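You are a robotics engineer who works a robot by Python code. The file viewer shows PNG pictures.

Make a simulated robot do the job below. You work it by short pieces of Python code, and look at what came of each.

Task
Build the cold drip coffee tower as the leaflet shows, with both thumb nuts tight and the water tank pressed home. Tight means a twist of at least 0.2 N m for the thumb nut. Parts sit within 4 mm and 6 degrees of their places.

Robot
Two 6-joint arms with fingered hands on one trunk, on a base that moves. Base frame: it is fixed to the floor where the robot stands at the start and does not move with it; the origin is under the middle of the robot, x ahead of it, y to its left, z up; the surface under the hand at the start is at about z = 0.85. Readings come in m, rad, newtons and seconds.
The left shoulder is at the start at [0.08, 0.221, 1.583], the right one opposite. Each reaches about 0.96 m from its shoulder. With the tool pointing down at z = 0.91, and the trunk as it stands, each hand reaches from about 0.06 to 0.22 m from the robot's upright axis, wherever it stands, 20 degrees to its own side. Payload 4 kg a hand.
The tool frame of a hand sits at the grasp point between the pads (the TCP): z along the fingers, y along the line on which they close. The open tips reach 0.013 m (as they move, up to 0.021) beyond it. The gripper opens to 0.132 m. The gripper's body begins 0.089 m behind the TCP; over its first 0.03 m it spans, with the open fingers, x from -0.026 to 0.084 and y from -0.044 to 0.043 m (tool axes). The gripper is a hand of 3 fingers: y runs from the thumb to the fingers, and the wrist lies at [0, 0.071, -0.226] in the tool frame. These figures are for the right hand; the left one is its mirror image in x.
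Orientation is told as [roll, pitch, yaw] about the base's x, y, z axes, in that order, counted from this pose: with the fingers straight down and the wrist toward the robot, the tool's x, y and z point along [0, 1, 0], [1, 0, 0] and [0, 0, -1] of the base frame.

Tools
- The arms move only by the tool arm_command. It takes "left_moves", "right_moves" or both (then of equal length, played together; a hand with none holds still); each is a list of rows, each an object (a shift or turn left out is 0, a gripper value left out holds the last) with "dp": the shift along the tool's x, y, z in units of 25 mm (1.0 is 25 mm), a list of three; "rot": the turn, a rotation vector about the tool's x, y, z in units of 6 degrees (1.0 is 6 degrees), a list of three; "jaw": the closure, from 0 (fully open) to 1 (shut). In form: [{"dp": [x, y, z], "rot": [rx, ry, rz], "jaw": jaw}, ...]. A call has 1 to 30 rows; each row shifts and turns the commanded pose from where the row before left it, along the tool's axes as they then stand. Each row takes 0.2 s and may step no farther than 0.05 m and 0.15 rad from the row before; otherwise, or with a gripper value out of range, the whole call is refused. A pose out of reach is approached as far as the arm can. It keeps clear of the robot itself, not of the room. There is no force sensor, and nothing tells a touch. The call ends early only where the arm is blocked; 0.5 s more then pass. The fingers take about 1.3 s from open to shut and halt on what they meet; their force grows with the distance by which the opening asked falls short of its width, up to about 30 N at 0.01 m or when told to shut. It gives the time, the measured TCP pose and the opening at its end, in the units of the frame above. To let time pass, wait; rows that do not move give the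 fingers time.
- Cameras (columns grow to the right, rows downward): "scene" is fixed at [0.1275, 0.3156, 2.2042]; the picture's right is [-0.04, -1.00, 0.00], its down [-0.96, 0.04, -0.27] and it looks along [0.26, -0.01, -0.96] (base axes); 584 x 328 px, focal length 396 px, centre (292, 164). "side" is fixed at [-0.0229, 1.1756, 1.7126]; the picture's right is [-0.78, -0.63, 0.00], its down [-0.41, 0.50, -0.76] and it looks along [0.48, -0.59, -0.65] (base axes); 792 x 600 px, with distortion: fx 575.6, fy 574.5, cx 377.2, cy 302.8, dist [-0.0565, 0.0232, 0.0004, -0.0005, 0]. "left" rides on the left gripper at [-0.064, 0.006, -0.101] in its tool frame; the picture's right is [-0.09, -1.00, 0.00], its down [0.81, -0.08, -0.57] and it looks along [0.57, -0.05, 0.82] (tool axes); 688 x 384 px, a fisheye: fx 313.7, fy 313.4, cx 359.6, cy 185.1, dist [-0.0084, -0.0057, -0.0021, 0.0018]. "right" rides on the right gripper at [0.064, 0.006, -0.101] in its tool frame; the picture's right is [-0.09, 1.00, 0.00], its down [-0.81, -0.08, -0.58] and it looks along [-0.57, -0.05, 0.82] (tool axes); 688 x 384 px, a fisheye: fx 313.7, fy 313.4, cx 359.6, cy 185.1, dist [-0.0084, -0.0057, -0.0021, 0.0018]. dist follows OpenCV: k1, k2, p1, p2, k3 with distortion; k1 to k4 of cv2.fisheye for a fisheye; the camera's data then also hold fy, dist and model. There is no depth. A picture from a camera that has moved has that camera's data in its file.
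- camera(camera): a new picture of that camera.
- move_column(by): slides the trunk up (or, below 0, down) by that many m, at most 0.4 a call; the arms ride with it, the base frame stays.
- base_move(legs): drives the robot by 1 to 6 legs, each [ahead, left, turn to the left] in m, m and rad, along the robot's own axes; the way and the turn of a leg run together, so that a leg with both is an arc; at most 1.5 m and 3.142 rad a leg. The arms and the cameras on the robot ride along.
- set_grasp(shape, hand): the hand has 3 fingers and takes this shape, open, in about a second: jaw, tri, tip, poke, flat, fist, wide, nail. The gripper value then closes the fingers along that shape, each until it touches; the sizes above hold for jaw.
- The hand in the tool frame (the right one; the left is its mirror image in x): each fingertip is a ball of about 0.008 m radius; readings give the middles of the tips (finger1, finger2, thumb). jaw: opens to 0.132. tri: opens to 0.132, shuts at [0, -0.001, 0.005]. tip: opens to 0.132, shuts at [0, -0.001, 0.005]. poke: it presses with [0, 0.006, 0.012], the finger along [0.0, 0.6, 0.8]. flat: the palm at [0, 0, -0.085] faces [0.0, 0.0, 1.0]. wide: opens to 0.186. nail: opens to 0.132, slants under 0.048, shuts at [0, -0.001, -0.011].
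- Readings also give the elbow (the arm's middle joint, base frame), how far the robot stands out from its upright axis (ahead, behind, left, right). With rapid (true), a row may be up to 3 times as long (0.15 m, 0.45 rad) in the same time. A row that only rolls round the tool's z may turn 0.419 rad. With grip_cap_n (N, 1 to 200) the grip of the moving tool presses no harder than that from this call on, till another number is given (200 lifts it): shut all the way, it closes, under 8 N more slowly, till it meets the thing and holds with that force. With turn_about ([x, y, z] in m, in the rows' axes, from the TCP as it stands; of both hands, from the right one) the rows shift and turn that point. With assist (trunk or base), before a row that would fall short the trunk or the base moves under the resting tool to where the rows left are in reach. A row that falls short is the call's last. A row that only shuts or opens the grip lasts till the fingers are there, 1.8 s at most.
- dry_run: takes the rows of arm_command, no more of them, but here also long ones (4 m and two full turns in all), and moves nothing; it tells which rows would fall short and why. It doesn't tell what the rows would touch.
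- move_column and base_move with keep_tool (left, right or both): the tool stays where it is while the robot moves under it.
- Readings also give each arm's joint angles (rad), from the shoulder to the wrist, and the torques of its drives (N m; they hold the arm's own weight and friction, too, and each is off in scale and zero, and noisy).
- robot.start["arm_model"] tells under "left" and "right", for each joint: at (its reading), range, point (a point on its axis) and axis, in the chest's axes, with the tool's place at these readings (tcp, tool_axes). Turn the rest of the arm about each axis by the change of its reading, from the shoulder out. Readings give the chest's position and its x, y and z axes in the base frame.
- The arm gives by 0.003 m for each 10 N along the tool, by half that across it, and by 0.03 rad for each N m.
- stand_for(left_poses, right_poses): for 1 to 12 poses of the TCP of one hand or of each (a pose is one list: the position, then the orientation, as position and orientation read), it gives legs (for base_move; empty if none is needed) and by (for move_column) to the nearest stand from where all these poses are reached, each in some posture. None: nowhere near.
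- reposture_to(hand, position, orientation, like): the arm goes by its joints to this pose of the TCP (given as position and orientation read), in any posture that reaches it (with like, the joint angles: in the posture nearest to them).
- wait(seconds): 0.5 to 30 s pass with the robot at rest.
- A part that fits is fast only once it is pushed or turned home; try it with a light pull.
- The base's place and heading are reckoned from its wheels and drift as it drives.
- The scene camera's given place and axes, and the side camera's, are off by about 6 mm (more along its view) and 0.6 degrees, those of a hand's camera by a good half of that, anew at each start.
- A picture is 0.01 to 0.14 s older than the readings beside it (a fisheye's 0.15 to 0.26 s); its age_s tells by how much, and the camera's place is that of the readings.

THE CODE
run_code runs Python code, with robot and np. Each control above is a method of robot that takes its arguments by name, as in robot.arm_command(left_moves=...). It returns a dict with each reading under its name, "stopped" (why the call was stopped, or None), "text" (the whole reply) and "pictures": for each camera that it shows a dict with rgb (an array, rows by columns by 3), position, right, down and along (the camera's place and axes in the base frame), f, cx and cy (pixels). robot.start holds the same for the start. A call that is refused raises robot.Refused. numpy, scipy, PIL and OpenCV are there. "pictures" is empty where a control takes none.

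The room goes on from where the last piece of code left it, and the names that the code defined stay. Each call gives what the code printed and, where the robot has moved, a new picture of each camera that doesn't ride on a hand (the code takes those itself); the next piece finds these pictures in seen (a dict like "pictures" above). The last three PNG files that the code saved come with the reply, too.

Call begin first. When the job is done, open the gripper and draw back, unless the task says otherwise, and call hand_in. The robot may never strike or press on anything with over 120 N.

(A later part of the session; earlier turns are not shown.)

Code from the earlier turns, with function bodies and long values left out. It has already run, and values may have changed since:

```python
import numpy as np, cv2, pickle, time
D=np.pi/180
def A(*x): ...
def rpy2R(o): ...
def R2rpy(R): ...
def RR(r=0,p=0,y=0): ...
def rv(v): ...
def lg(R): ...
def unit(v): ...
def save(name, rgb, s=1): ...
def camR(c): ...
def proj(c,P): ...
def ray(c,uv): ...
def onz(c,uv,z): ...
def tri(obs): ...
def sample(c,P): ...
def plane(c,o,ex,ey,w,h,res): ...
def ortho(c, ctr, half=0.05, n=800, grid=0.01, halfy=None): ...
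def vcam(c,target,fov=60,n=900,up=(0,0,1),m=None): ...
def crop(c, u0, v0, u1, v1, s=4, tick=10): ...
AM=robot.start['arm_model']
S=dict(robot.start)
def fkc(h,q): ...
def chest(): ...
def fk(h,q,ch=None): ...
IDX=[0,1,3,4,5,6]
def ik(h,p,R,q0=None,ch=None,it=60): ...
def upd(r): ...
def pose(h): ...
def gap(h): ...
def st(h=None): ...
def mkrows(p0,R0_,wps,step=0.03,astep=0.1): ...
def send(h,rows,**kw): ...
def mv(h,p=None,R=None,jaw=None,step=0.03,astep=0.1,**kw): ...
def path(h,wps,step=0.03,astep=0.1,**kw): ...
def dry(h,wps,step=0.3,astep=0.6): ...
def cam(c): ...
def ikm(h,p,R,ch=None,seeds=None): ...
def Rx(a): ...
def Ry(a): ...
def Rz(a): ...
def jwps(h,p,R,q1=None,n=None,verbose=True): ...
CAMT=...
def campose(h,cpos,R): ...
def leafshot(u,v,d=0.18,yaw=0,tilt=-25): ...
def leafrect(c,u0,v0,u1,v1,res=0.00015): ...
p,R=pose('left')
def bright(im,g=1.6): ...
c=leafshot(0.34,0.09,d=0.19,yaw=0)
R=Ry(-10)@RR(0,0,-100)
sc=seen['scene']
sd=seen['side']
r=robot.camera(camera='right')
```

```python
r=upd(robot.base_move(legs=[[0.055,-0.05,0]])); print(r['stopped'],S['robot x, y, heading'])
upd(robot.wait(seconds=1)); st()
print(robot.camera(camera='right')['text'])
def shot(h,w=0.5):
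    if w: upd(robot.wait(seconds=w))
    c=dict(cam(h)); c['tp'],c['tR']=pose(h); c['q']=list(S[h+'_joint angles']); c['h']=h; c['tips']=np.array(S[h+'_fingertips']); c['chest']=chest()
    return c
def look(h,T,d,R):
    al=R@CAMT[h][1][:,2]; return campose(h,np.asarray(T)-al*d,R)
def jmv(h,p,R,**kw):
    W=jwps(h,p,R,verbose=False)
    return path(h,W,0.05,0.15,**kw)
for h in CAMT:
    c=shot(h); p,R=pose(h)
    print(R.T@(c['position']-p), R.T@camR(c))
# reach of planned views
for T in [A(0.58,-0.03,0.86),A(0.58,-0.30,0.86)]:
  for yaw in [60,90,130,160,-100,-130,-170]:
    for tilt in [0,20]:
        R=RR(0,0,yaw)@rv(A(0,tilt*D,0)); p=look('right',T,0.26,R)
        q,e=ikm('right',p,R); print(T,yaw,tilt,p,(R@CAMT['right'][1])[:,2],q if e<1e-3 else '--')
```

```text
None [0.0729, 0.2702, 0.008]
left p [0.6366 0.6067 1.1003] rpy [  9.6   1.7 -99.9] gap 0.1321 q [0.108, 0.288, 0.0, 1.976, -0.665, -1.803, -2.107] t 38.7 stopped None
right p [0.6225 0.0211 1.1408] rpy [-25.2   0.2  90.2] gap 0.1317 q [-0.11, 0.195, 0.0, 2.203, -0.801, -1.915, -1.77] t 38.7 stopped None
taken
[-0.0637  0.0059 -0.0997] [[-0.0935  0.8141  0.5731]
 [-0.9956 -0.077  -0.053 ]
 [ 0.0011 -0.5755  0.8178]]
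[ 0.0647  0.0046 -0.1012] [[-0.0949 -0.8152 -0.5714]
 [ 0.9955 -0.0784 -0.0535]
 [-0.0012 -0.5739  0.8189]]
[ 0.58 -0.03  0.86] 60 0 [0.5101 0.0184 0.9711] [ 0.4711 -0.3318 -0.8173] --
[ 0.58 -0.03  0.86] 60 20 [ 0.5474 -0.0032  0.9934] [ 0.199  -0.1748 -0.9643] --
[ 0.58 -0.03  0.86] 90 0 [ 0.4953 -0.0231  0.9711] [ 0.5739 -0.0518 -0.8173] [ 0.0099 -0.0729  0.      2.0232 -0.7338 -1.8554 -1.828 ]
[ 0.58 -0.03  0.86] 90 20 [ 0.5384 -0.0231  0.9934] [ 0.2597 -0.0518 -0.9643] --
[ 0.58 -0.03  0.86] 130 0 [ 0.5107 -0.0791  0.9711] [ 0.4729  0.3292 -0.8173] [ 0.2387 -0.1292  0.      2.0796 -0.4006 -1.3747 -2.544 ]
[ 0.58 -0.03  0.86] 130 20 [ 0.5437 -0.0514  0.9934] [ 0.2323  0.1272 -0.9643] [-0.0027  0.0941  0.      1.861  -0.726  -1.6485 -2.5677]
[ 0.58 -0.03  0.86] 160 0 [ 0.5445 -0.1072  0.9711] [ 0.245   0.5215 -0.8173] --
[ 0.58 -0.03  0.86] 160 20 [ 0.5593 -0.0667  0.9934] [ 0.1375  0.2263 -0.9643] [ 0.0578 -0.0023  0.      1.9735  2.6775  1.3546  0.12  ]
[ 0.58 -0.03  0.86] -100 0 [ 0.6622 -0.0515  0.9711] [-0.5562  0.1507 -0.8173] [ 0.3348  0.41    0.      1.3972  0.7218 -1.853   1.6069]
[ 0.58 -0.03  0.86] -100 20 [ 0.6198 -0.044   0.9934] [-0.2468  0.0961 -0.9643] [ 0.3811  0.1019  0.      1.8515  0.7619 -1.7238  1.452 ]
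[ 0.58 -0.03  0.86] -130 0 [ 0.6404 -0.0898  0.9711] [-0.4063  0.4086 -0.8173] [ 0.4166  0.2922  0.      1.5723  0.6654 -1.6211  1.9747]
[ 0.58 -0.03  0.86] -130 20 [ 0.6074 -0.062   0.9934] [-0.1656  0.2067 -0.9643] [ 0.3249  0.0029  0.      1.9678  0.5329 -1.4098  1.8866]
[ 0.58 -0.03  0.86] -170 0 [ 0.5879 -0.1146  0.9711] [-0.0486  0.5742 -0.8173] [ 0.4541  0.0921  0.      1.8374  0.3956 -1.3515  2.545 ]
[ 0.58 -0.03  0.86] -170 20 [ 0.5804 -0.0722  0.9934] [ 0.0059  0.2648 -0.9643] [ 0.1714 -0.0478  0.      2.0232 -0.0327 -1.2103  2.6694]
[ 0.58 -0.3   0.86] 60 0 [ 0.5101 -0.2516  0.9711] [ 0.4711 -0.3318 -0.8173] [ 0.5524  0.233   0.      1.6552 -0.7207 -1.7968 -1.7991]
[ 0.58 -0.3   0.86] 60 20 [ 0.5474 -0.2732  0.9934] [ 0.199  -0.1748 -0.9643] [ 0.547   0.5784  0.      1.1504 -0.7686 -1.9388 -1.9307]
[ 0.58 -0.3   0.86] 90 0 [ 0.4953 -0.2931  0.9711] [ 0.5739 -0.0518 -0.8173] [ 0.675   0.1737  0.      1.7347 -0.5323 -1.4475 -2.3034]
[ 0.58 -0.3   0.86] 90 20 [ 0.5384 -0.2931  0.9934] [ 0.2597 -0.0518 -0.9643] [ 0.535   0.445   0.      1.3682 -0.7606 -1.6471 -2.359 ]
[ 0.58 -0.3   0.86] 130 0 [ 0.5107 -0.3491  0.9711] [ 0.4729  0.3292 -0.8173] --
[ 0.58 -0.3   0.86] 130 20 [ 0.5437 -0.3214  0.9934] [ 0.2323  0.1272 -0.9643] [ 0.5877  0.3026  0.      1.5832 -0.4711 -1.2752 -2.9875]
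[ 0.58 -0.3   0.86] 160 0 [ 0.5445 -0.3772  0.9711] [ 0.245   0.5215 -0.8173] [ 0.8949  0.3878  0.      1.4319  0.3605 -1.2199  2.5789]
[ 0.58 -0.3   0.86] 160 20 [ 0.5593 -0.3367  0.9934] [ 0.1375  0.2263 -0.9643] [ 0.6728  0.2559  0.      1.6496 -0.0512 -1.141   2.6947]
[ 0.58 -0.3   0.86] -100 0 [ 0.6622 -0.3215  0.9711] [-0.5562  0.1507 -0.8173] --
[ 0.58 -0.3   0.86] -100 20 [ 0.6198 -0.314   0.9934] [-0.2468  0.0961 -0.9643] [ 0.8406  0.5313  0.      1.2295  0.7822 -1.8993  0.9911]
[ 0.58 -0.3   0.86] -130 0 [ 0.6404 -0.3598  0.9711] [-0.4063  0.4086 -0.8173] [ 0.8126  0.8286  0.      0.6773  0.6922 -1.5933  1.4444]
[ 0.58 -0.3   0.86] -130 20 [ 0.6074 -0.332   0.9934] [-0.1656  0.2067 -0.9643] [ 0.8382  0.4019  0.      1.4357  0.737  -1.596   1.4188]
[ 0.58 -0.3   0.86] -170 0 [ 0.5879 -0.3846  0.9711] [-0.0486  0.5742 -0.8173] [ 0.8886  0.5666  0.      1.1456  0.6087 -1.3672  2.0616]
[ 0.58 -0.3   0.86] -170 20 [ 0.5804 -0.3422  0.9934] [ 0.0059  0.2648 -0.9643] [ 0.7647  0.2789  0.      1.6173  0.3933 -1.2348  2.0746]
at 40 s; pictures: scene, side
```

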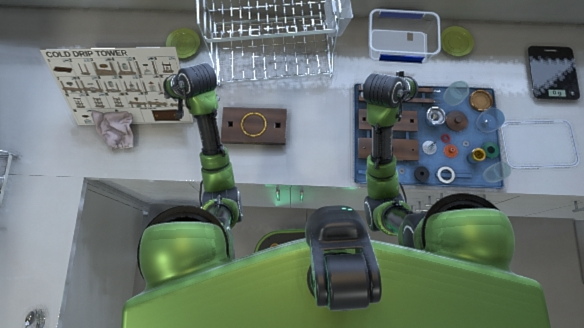

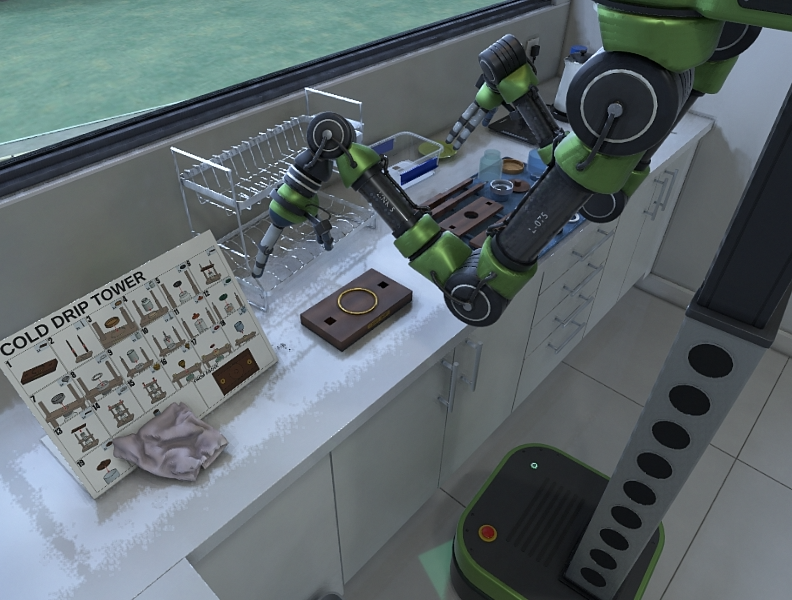

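```python
R=RR(0,0,100); p=A(0.52,-0.03,0.99)
r=jmv('right',p,R); st('right')
c0=shot('right',1.0)
save('a.png',c0['rgb'][::-1,::-1],2)
def shift(c0,c1):
    g=lambda c: cv2.GaussianBlur(cv2.cvtColor(c['rgb'],cv2.COLOR_RGB2GRAY).astype(np.float32),(0,0),1)[20:200,250:480]
    W=np.eye(2,3,dtype=np.float32)
    try: cc,W=cv2.findTransformECC(g(c0),g(c1),W,cv2.MOTION_TRANSLATION,(3,100,1e-6))
    except Exception as e: return None
    return W[:,2]
def rep(tag):
    c=shot('right'); print(tag,'px',shift(c0,c),'tcp',(c['tp']-c0['tp'])*1000,'cam',(c['position']-c0['position'])*1000,'rot',lg(c['tR']@c0['tR'].T)*1000,lg(camR(c)@camR(c0).T)*1000,S['right_joint torques'])
for i in range(2): rep('wait')
for i in range(4): send('right',[{}]); rep('zero')
for i in range(4): send('right',[{'dp':[0,0.02,0]}]); rep('+0.5mm')
for i in range(4): send('right',[{'dp':[0,-0.02,0]}]); rep('-0.5mm')
for i in range(3): send('right',[{'dp':[0,0,-1]}]*2); send('right',[{'dp':[0,0,1]}]*2); rep('updown')
```

```text
right p [ 0.52   -0.0317  0.9906] rpy [ -0.2  -0.2 100. ] gap 0.1317 q [0.035, -0.038, 0.0, 2.054, -0.695, -1.78, -2.009] t 41.5 stopped None
wait px [-0.0503 -0.0987] tcp [ 0.  -0.1  0.1] cam [0. 0. 0.] rot [0. 0. 0.] [ 0.  0. -0.] [0.37, 8.87, -1.68, 7.28, -0.29, 0.13, 0.02]
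wait px [-0.0424 -0.0958] tcp [ 0.  -0.1  0.1] cam [0. 0. 0.] rot [0. 0. 0.] [ 0.  0. -0.] [0.4, 9.44, -2.02, 7.0, -0.23, 0.12, 0.02]
zero px [-0.0137 -0.0652] tcp [ 0.  -0.1  0.1] cam [0. 0. 0.] rot [0. 0. 0.] [ 0.  0. -0.] [-0.42, 9.64, -0.85, 6.66, -0.24, 0.29, 0.02]
zero px [-0.0161 -0.0936] tcp [ 0.  -0.1  0.1] cam [0. 0. 0.] rot [0. 0. 0.] [ 0.  0. -0.] [-0.5, 9.33, -1.38, 7.17, -0.32, 0.24, 0.13]
zero px [-0.0476 -0.0725] tcp [ 0.  -0.1  0.1] cam [0. 0. 0.] rot [0. 0. 0.] [0.0498 0.004  0.    ] [0.15, 8.71, -1.32, 7.62, -0.4, 0.14, 0.07]
zero px [-0.0526 -0.0918] tcp [ 0.  -0.1  0.1] cam [0. 0. 0.] rot [0. 0. 0.] [0.0498 0.004  0.    ] [0.16, 8.33, -0.99, 6.12, -0.37, 0.18, 0.06]
+0.5mm px [-0.0243 -0.0775] tcp [ 0.  -0.1  0. ] cam [0. 0. 0.] rot [0. 0. 0.] [0.0498 0.004  0.    ] [0.36, 9.5, -1.12, 7.08, -0.28, 0.19, -0.03]
+0.5mm px [-0.0244 -0.0874] tcp [ 0.  -0.1  0.1] cam [0. 0. 0.] rot [0. 0. 0.] [ 0.0498  0.0041 -0.0498] [-0.1, 9.51, -1.77, 7.71, -0.3, 0.13, 0.02]
+0.5mm px [-1.3409 -0.572 ] tcp [0.  2.8 0.7] cam [-0.2  1.2  0.5] rot [0. 0. 0.] [ 1.2866 -0.2963  1.0086] [0.11, 9.2, -1.99, 6.43, -0.29, 0.16, 0.07]
+0.5mm px [-1.2873 -0.3123] tcp [0.1 3.  0.1] cam [ 0.3  0.6 -0.6] rot [0. 0. 0.] [3.2407 0.4637 0.3074] [-0.28, 8.78, -1.73, 6.59, -0.31, 0.23, -0.03]
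-0.5mm px [-1.2834 -0.3165] tcp [0.1 2.9 0.2] cam [ 0.3  0.6 -0.6] rot [0. 0. 0.] [3.3194 0.4676 0.2667] [-0.14, 9.21, -1.6, 6.45, -0.36, 0.17, 0.05]
-0.5mm px [-0.8685 -0.3668] tcp [-0.2  1.9  0.4] cam [-0.1  1.1  0.5] rot [0. 0. 0.] [ 2.7675  1.1266 -0.0159] [1.04, 8.79, -1.22, 6.67, -0.22, 0.28, 0.04]
-0.5mm px [-0.5637 -0.4089] tcp [-0.2  2.   0.8] cam [0.  1.3 1. ] rot [0. 0. 0.] [2.692  1.0121 0.0754] [-0.02, 9.4, -1.32, 7.5, -0.22, 0.27, 0.01]
-0.5mm px [ 0.315  -0.7114] tcp [0.7 0.7 0.1] cam [-0.2 -0.7  1.7] rot [0. 0. 0.] [1.067  0.0847 0.6101] [0.49, 9.2, -1.39, 7.53, -0.38, 0.24, 0.03]
updown px [0.3273 0.1841] tcp [ 0.5 -0.1  2.3] cam [ 0.9 -0.3  1.2] rot [ 1.5638  8.3996 -0.964 ] [3.0263 6.3481 0.5578] [0.78, 9.94, -0.45, 7.48, -0.39, 0.19, 0.03]
updown px [-0.4032  0.9782] tcp [-0.9  0.4  0.8] cam [0.5 0.7 0.6] rot [ 1.5638  8.3996 -0.964 ] [2.3701 6.9335 0.4097] [0.62, 9.02, -1.22, 7.54, -0.1, 0.16, 0.04]
updown px [1.1842 2.5554] tcp [-1.1 -0.1  0.5] cam [-1.3 -0.7  0.3] rot [ 1.5638  8.3996 -0.964 ] [2.7268 6.4463 0.9131] [0.27, 8.78, -1.33, 8.0, -0.3, 0.16, -0.03]
at 61 s; pictures: scene, side, a.png
```

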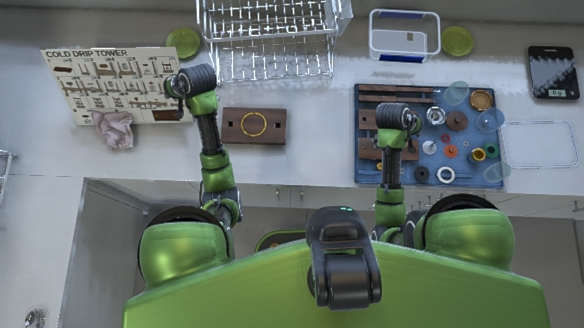

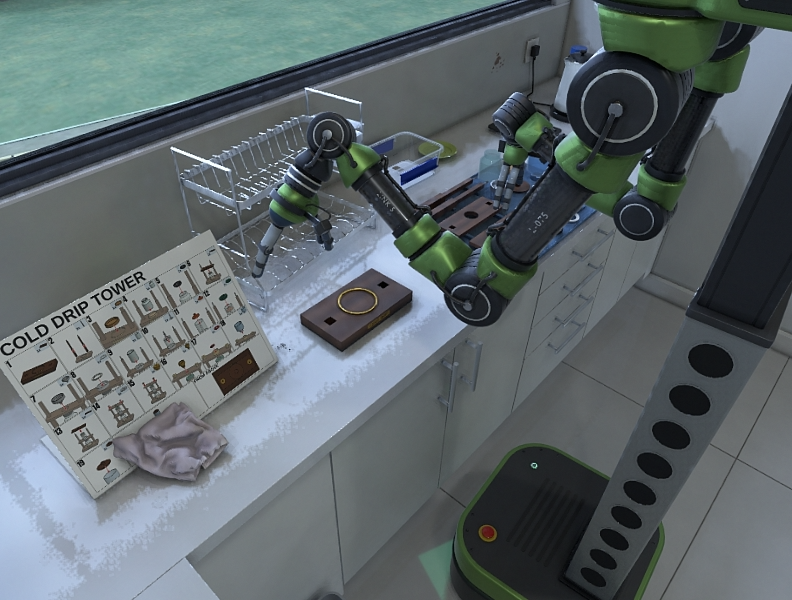

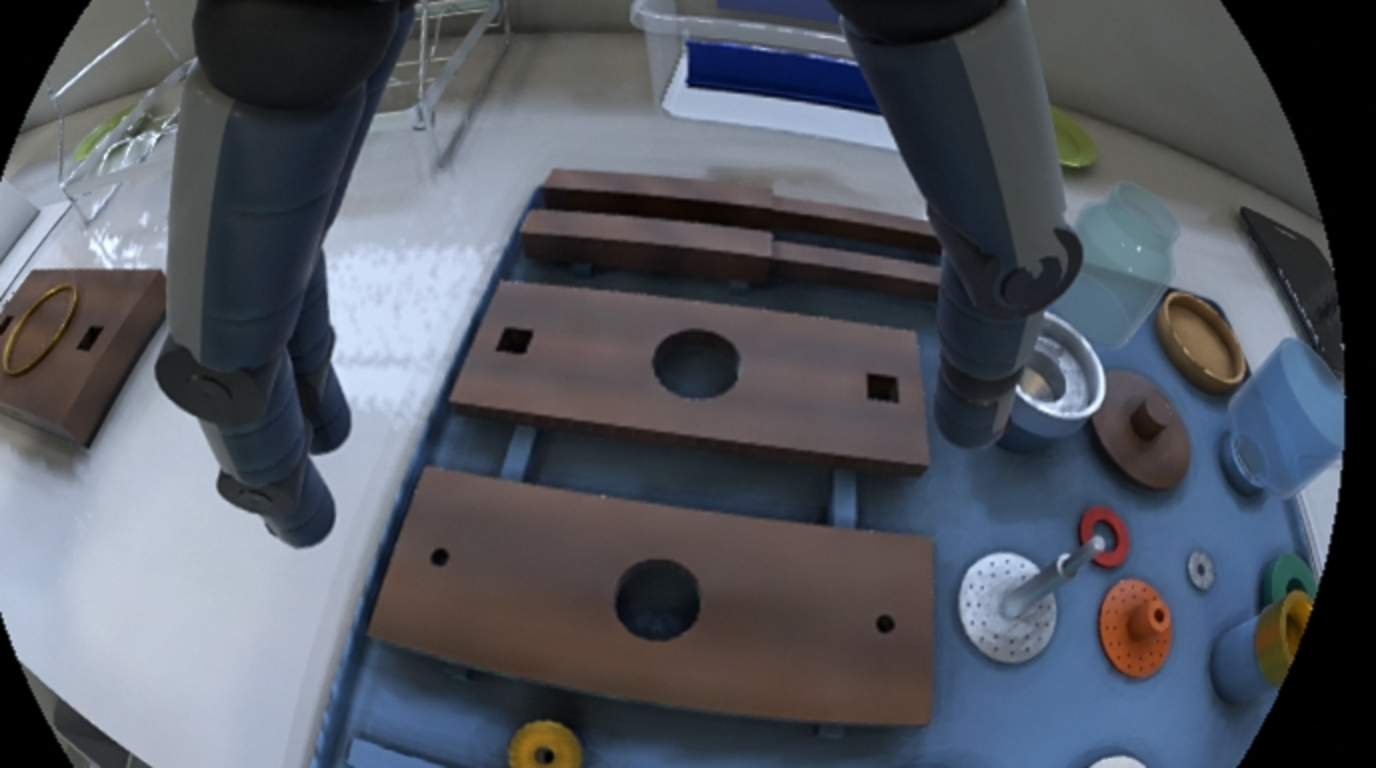

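```python
def handpts(h,p,R,open_=0.075):
    sx=1 if h=='right' else -1
    L=np.array([[0.012,open_,0.005],[-0.012,open_,0.005],[0,-open_,0.005],[0.084*sx,0,-0.089],[0.084*sx,0.03,-0.1],[0.084*sx,-0.03,-0.1]])
    return p+L@R.T
def jmv(h,p,R,zmin=None,q1=None,step=0.05,astep=0.15,**kw):
    W=jwps(h,np.asarray(p,float),R,q1=q1,verbose=False)
    zz=min(handpts(h,*w)[:,2].min() for w in W)-0.008
    if zmin is not None and zz<zmin: raise Exception('path too low %.3f'%zz)
    r=path(h,W,step,astep,**kw)
    if 'out of reach' in r['text']: print([l for l in r['text'].split('\n') if 'out of reach' in l])
    return r
SV=[c0]
def ty(a): return rv(A(0,a*D,0))
def tx(a): return rv(A(a*D,0,0))
views=[(A(0.46,-0.02,0.985),RR(0,0,110)),(A(0.62,0.0,0.985),RR(0,0,90)),(A(0.66,-0.10,0.985),RR(0,0,110)@ty(15)),(A(0.56,-0.15,0.985),RR(0,0,135)),
 (A(0.64,-0.28,1.0),RR(0,0,80)),(A(0.55,-0.28,0.99),RR(0,0,80)),(A(0.45,-0.28,0.99),RR(0,0,85)),(A(0.42,-0.16,0.985),RR(0,0,110)),(A(0.42,-0.33,0.99),RR(0,0,75)),(A(0.54,-0.38,1.0),RR(0,0,70)),
 (A(0.47,-0.25,0.99),RR(0,0,90)@ty(-25))]
for p,R in views:
    q,e=ik('right',p,R)
    if e>1e-3: print('skip',p,q); continue
    jmv('right',p,R,zmin=0.96); SV.append(shot('right',0.7)); st('right')
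def mont(cs,nc=2,flip=True,s=1):
    ims=[(c['rgb'] if isinstance(c,dict) else c) for c in cs]
    ims=[im[::-1,::-1] if flip else im for im in ims]
    while len(ims)%nc: ims.append(np.zeros_like(ims[0]))
    return np.vstack([np.hstack(ims[i:i+nc]) for i in range(0,len(ims),nc)])
save('a.png',mont(SV[1:7])); save('b.png',mont(SV[7:]))
```

```text
right p [ 0.4601 -0.0192  0.9849] rpy [ -0.2   0.3 110.2] gap 0.1317 q [0.009, -0.236, 0.0, 2.224, -0.654, -1.67, -2.101] t 62.2 stopped None
Traceback (most recent call last):
  File "code15", line 22, in <module>
    jmv('right',p,R,zmin=0.96); SV.append(shot('right',0.7)); st('right')
    ~~~^^^^^^^^^^^^^^^^^^^^^^^
  File "code15", line 9, in jmv
    if zmin is not None and zz<zmin: raise Exception('path too low %.3f'%zz)
                                     ^^^^^^^^^^^^^^^^^^^^^^^^^^^^^^^^^^^^^^^
Exception: path too low 0.959
at 62 s; pictures: scene, side
```

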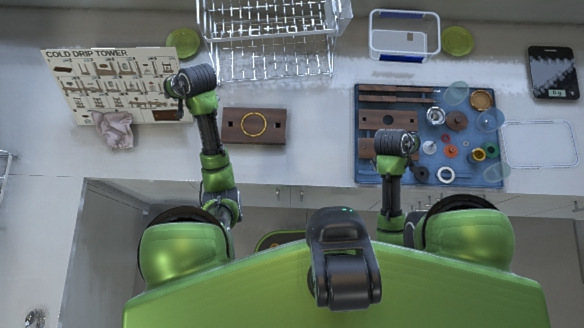

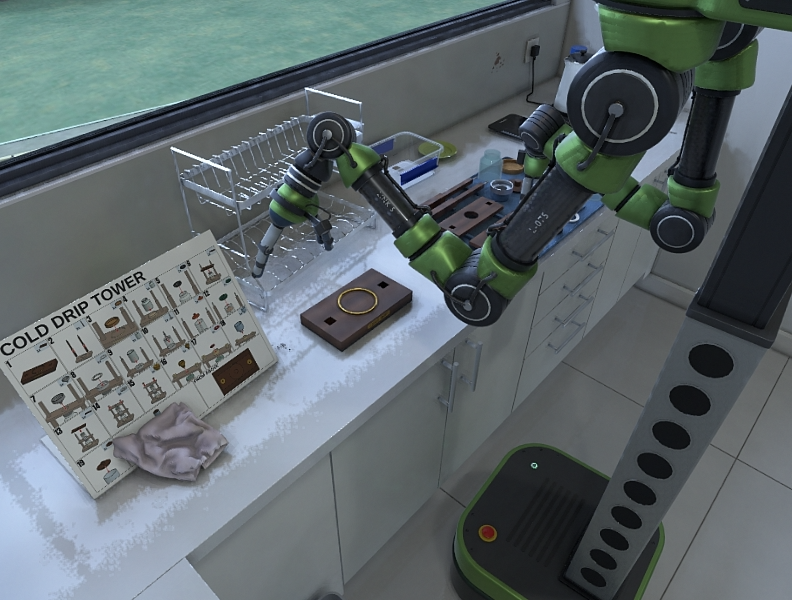

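```python
def chk(h,wps,q0=None,start=None,ch=None,margin=0.03):
    q=np.array(S[h+'_joint angles'] if q0 is None else q0,float); p,R=start or pose(h)
    rg=np.array(AM[h]['range']); worst=9
    for w in wps:
        p1=p if w[0] is None else np.asarray(w[0],float); R1=R if w[1] is None else w[1]
        dr=lg(R.T@R1); n=max(1,int(np.linalg.norm(p1-p)/0.03)+1,int(np.linalg.norm(dr)/0.15)+1)
        for s in np.arange(1,n+1)/n:
            qn,e=ik(h,p+(p1-p)*s,R@rv(dr*s),q,ch,it=25)
            if e>1e-3 or np.abs(qn-q).max()>0.6: return False,qn
            q=qn; m=np.minimum(q-rg[:,0],rg[:,1]-q)[IDX]; m[2]-=0.2; worst=min(worst,m.min())
        p,R=p1,R1
    return worst>margin,q
def go(h,p=None,R=None,zmin=None,step=0.04,astep=0.12,**kw):
    p0,R0_=pose(h); p=p0 if p is None else np.asarray(p,float); R=R0_ if R is None else R
    ok,q=chk(h,[(p,R)],margin=0.0)
    if ok:
        r=mv(h,p,R,step=step,astep=astep,**kw)
        if 'out of reach' in r['text']: print([l for l in r['text'].split('\n') if 'out of reach' in l])
        return r
    if zmin is None: raise Exception('no straight path %s'%q)
    print('joint path'); return jmv(h,p,R,zmin=zmin,**kw)
for p,R in views[1:]:
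    q,e=ik('right',p,R)
    if e>1e-3: print('skip',p,q); continue
    go('right',p,R,zmin=0.96); SV.append(shot('right',0.7)); st('right')
def mont(cs,nc=2,flip=True,s=1):
    ims=[(c['rgb'] if isinstance(c,dict) else c) for c in cs]
    ims=[im[::-1,::-1] if flip else im for im in ims]
    while len(ims)%nc: ims.append(np.zeros_like(ims[0]))
    return np.vstack([np.hstack(ims[i:i+nc]) for i in range(0,len(ims),nc)])
save('a.png',mont(SV[1:7])); save('b.png',mont(SV[7:]))
```

```text
right p [0.6206 0.0015 0.9842] rpy [-0.1  0.3 90.1] gap 0.1317 q [-0.045, 0.248, 0.0, 1.684, -0.742, -1.871, -1.772] t 64.5 stopped None
right p [ 0.6603 -0.1015  0.9837] rpy [ 14.9  -0.5 109.8] gap 0.1317 q [0.126, 0.442, 0.0, 1.377, -0.721, -1.644, -2.253] t 66.6 stopped None
right p [ 0.5586 -0.1503  0.9857] rpy [  0.1  -0.1 134.9] gap 0.1317 q [0.407, 0.044, 0.0, 1.948, -0.25, -1.339, -2.782] t 68.9 stopped None
right p [ 0.6401 -0.2802  1.    ] rpy [-0.2  0.2 80.2] gap 0.1317 q [0.485, 0.513, 0.0, 1.33, -0.661, -1.585, -1.977] t 71.8 stopped None
right p [ 0.5509 -0.2794  0.9912] rpy [-0.1  0.2 80.2] gap 0.1317 q [0.572, 0.297, 0.0, 1.634, -0.637, -1.604, -2.096] t 73.7 stopped None
right p [ 0.4488 -0.2805  0.989 ] rpy [ 0.6 -0.3 84.7] gap 0.1317 q [0.717, 0.084, 0.0, 1.913, -0.55, -1.553, -2.313] t 75.6 stopped None
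right p [ 0.4214 -0.1593  0.9858] rpy [  0.    0.4 109.7] gap 0.1317 q [0.538, -0.237, 0.0, 2.225, -0.429, -1.422, -2.51] t 77.9 stopped None
right p [ 0.4211 -0.3293  0.9877] rpy [-0.2 -0.6 75.1] gap 0.1317 q [0.843, 0.138, 0.0, 1.84, -0.559, -1.553, -2.26] t 80.8 stopped None
right p [ 0.5407 -0.3806  1.0002] rpy [ 0.3  0.2 70. ] gap 0.1317 q [0.73, 0.478, 0.0, 1.388, -0.646, -1.564, -2.047] t 82.9 stopped None
right p [ 0.4684 -0.2499  0.9897] rpy [-25.2   0.1  90.1] gap 0.1317 q [0.817, -0.154, 0.0, 2.098, -0.223, -1.166, -2.22] t 85.2 stopped None
at 85 s; pictures: scene, side, a.png, b.png
```

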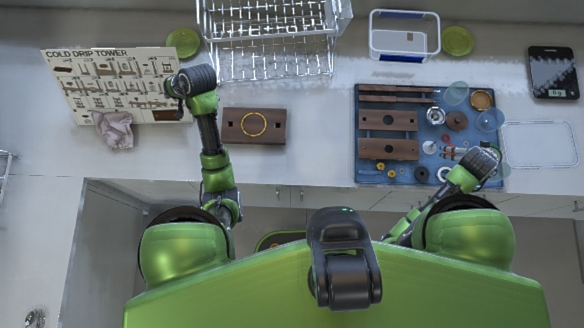

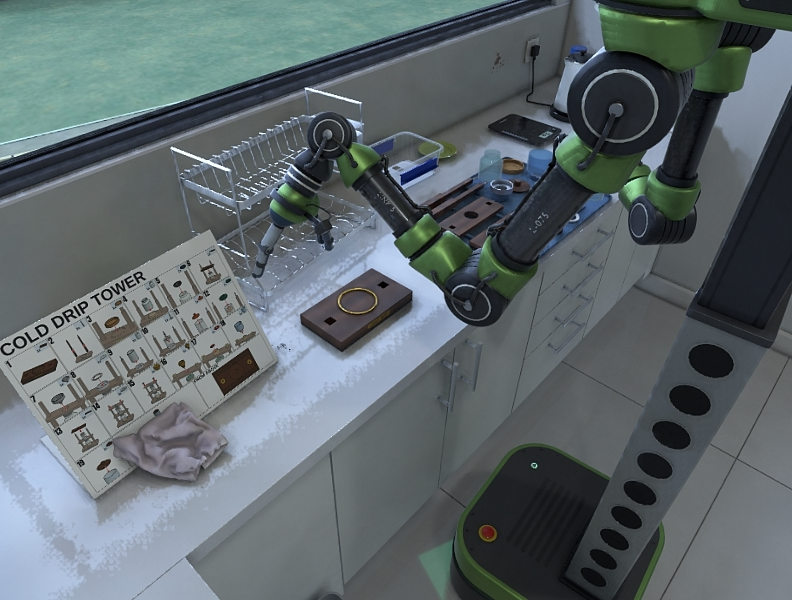

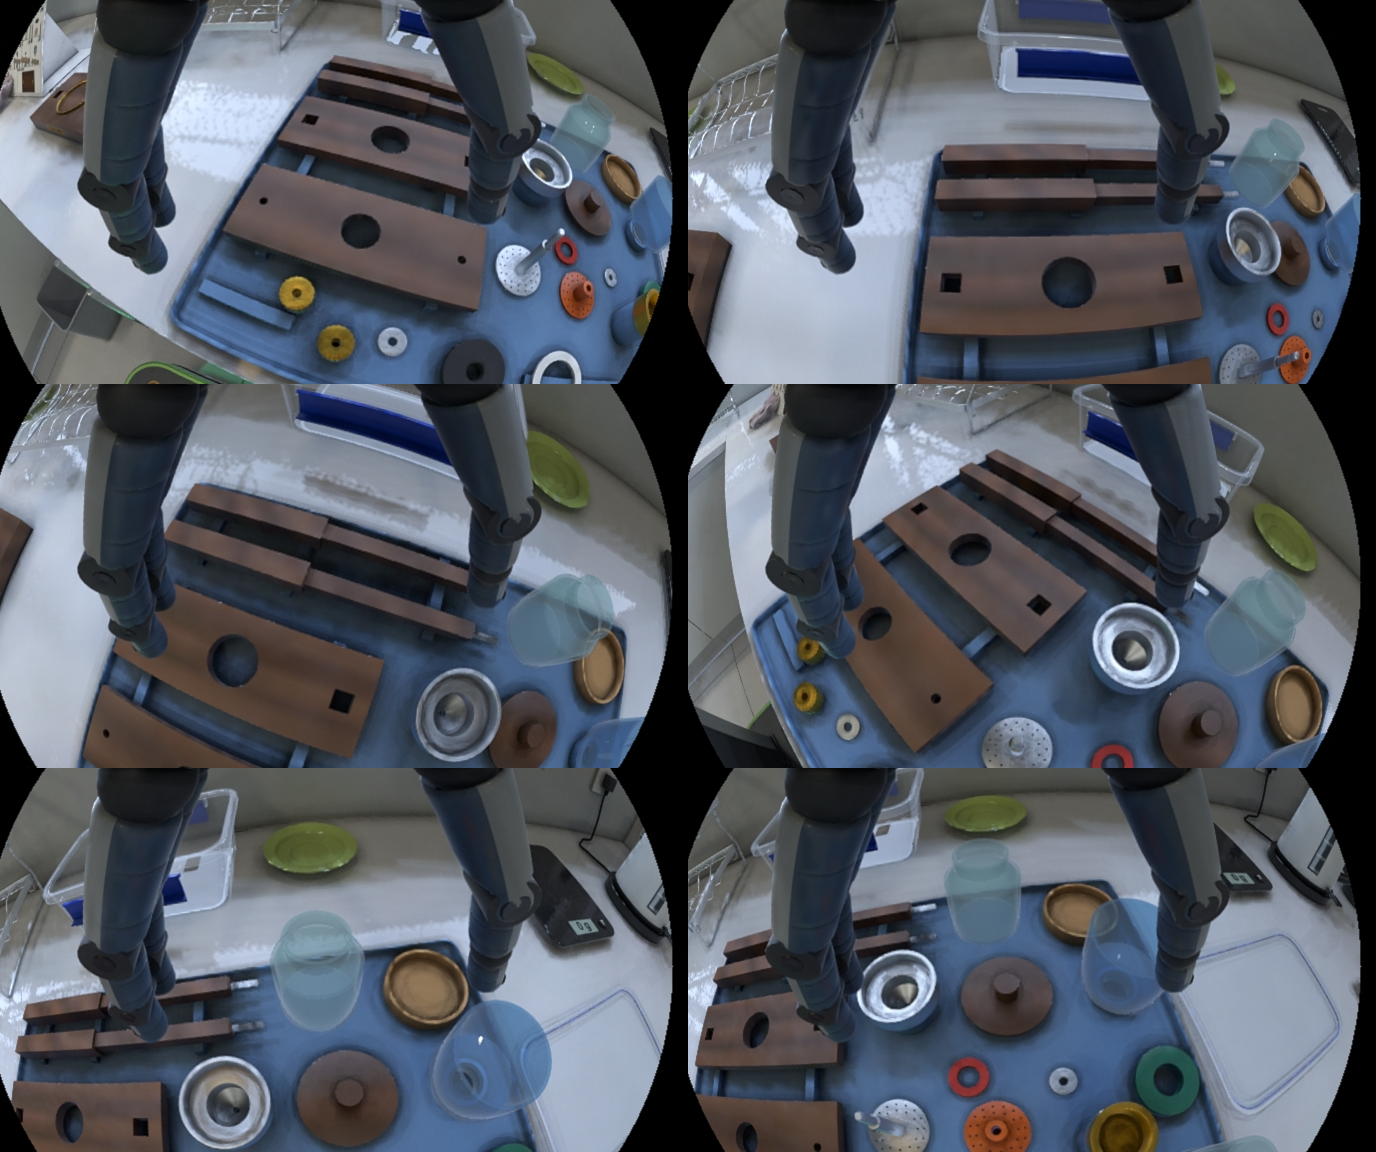

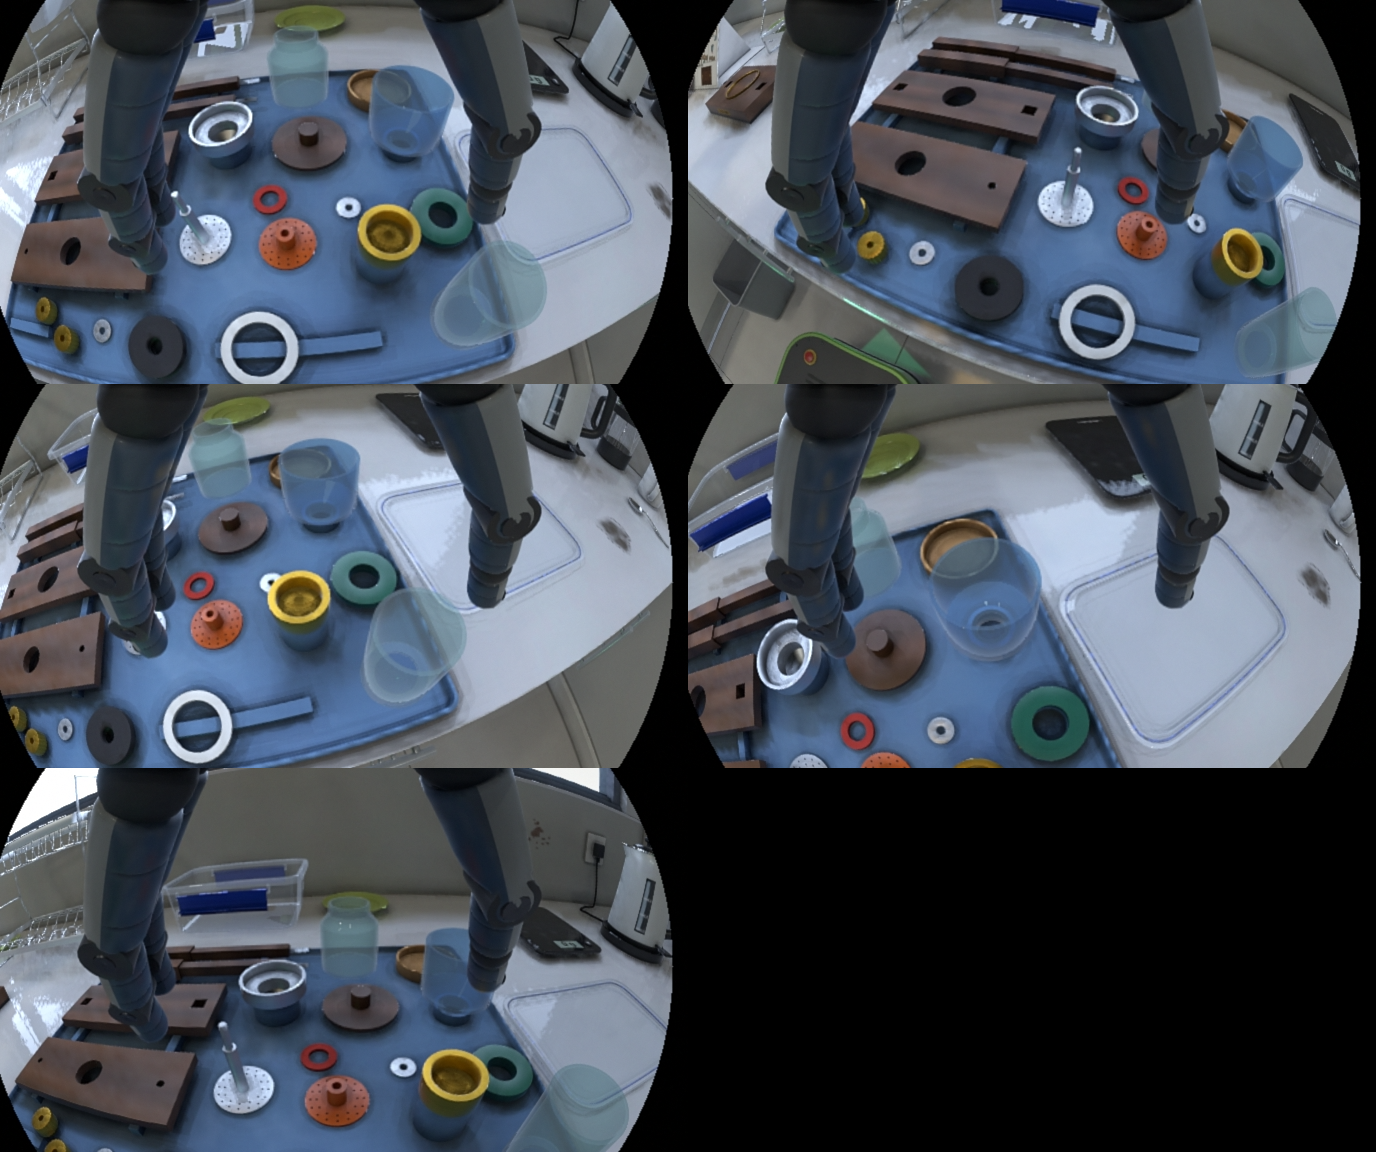

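```python
go('right',A(0.58,-0.05,1.02),RR(0,0,110),zmin=0.96)
W=jwps('right',A(0.62,-0.05,1.02),RR(0,0,-125),q1=ik('right',A(0.62,-0.05,1.02),RR(0,0,-125),[0.3,0.3,0,1.6,0.6,-1.6,2])[0])
print(min(handpts('right',*w)[:,2].min() for w in W))
path('right',W,0.05,0.15); SV.append(shot('right',0.7)); st('right')
views=[(A(0.68,-0.06,0.985),RR(0,0,-110)),(A(0.54,-0.06,0.985),RR(0,0,-120)),(A(0.58,-0.12,0.985),RR(0,0,-165)),(A(0.58,-0.30,0.99),RR(0,0,-160)),(A(0.66,-0.28,1.0),RR(0,0,-140)@ty(15)),(A(0.52,-0.30,0.99),RR(0,0,-140)),
(A(0.50,-0.22,0.99),RR(0,0,-180)@ty(-20)),(A(0.58,0.15,0.98),RR(0,0,-130)),(A(0.62,0.33,0.97),RR(0,0,-130))]
for p,R in views:
    q,e=ik('right',p,R)
    if e>1e-3: print('skip',p,q); continue
    go('right',p,R,zmin=0.95); SV.append(shot('right',0.7)); st('right')
save('a.png',mont(SV[12:18],flip=False)); save('b.png',mont(SV[18:],flip=False))
```

```text
right q1 [ 0.3547  0.2544  0.      1.7744  0.6848 -1.7645  2.0596] min [ 0.5885 -0.1007  1.0181] max [ 0.7255 -0.0152  1.0665] n 48
0.9976697347192647
right p [ 0.6207 -0.0507  1.02  ] rpy [   0.     0.1 -124.8] gap 0.1317 q [0.363, 0.243, 0.0, 1.796, 0.691, -1.775, 2.056] t 98.5 stopped None
right p [ 0.6778 -0.0596  0.9838] rpy [   0.2    0.1 -110. ] gap 0.1317 q [0.344, 0.415, 0.0, 1.436, 0.719, -1.775, 1.758] t 100.3 stopped None
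right p [ 0.5425 -0.0607  0.9843] rpy [  -0.1   -0.1 -119.8] gap 0.1317 q [0.456, 0.058, 0.0, 1.927, 0.73, -1.843, 1.895] t 102.4 stopped None
right p [ 0.5801 -0.1196  0.9861] rpy [  -0.2    0.1 -165.2] gap 0.1317 q [0.49, 0.089, 0.0, 1.895, 0.459, -1.445, 2.466] t 105.1 stopped None
right p [ 0.5785 -0.2978  0.9901] rpy [   0.1    0.1 -159.9] gap 0.1317 q [0.813, 0.384, 0.0, 1.501, 0.63, -1.56, 2.08] t 107.4 stopped None
right p [ 0.6613 -0.2825  1.0004] rpy [  15.     0.1 -140.3] gap 0.1317 q [0.682, 0.424, 0.0, 1.447, 0.637, -1.48, 1.744] t 109.6 stopped None
right p [ 0.5182 -0.2991  0.9889] rpy [   0.1   -0.1 -139.9] gap 0.1317 q [0.911, 0.349, 0.0, 1.553, 0.73, -1.847, 1.759] t 111.7 stopped None
right p [ 0.5004 -0.2208  0.9912] rpy [ -20.    -0.1 -180. ] gap 0.1317 q [0.909, 0.188, 0.0, 1.742, 0.735, -1.646, 2.531] t 114.3 stopped None
right p [0.5804 0.1502 0.9799] rpy [   0.     0.  -129.9] gap 0.1317 q [-0.119, 0.03, 0.0, 1.943, 0.459, -1.433, 2.452] t 118.1 stopped None
right p [0.6198 0.3286 0.969 ] rpy [   0.     0.  -129.9] gap 0.1317 q [-0.494, 0.265, 0.0, 1.611, 0.251, -1.222, 2.759] t 120.4 stopped None
at 120 s; pictures: scene, side, a.png, b.png
```

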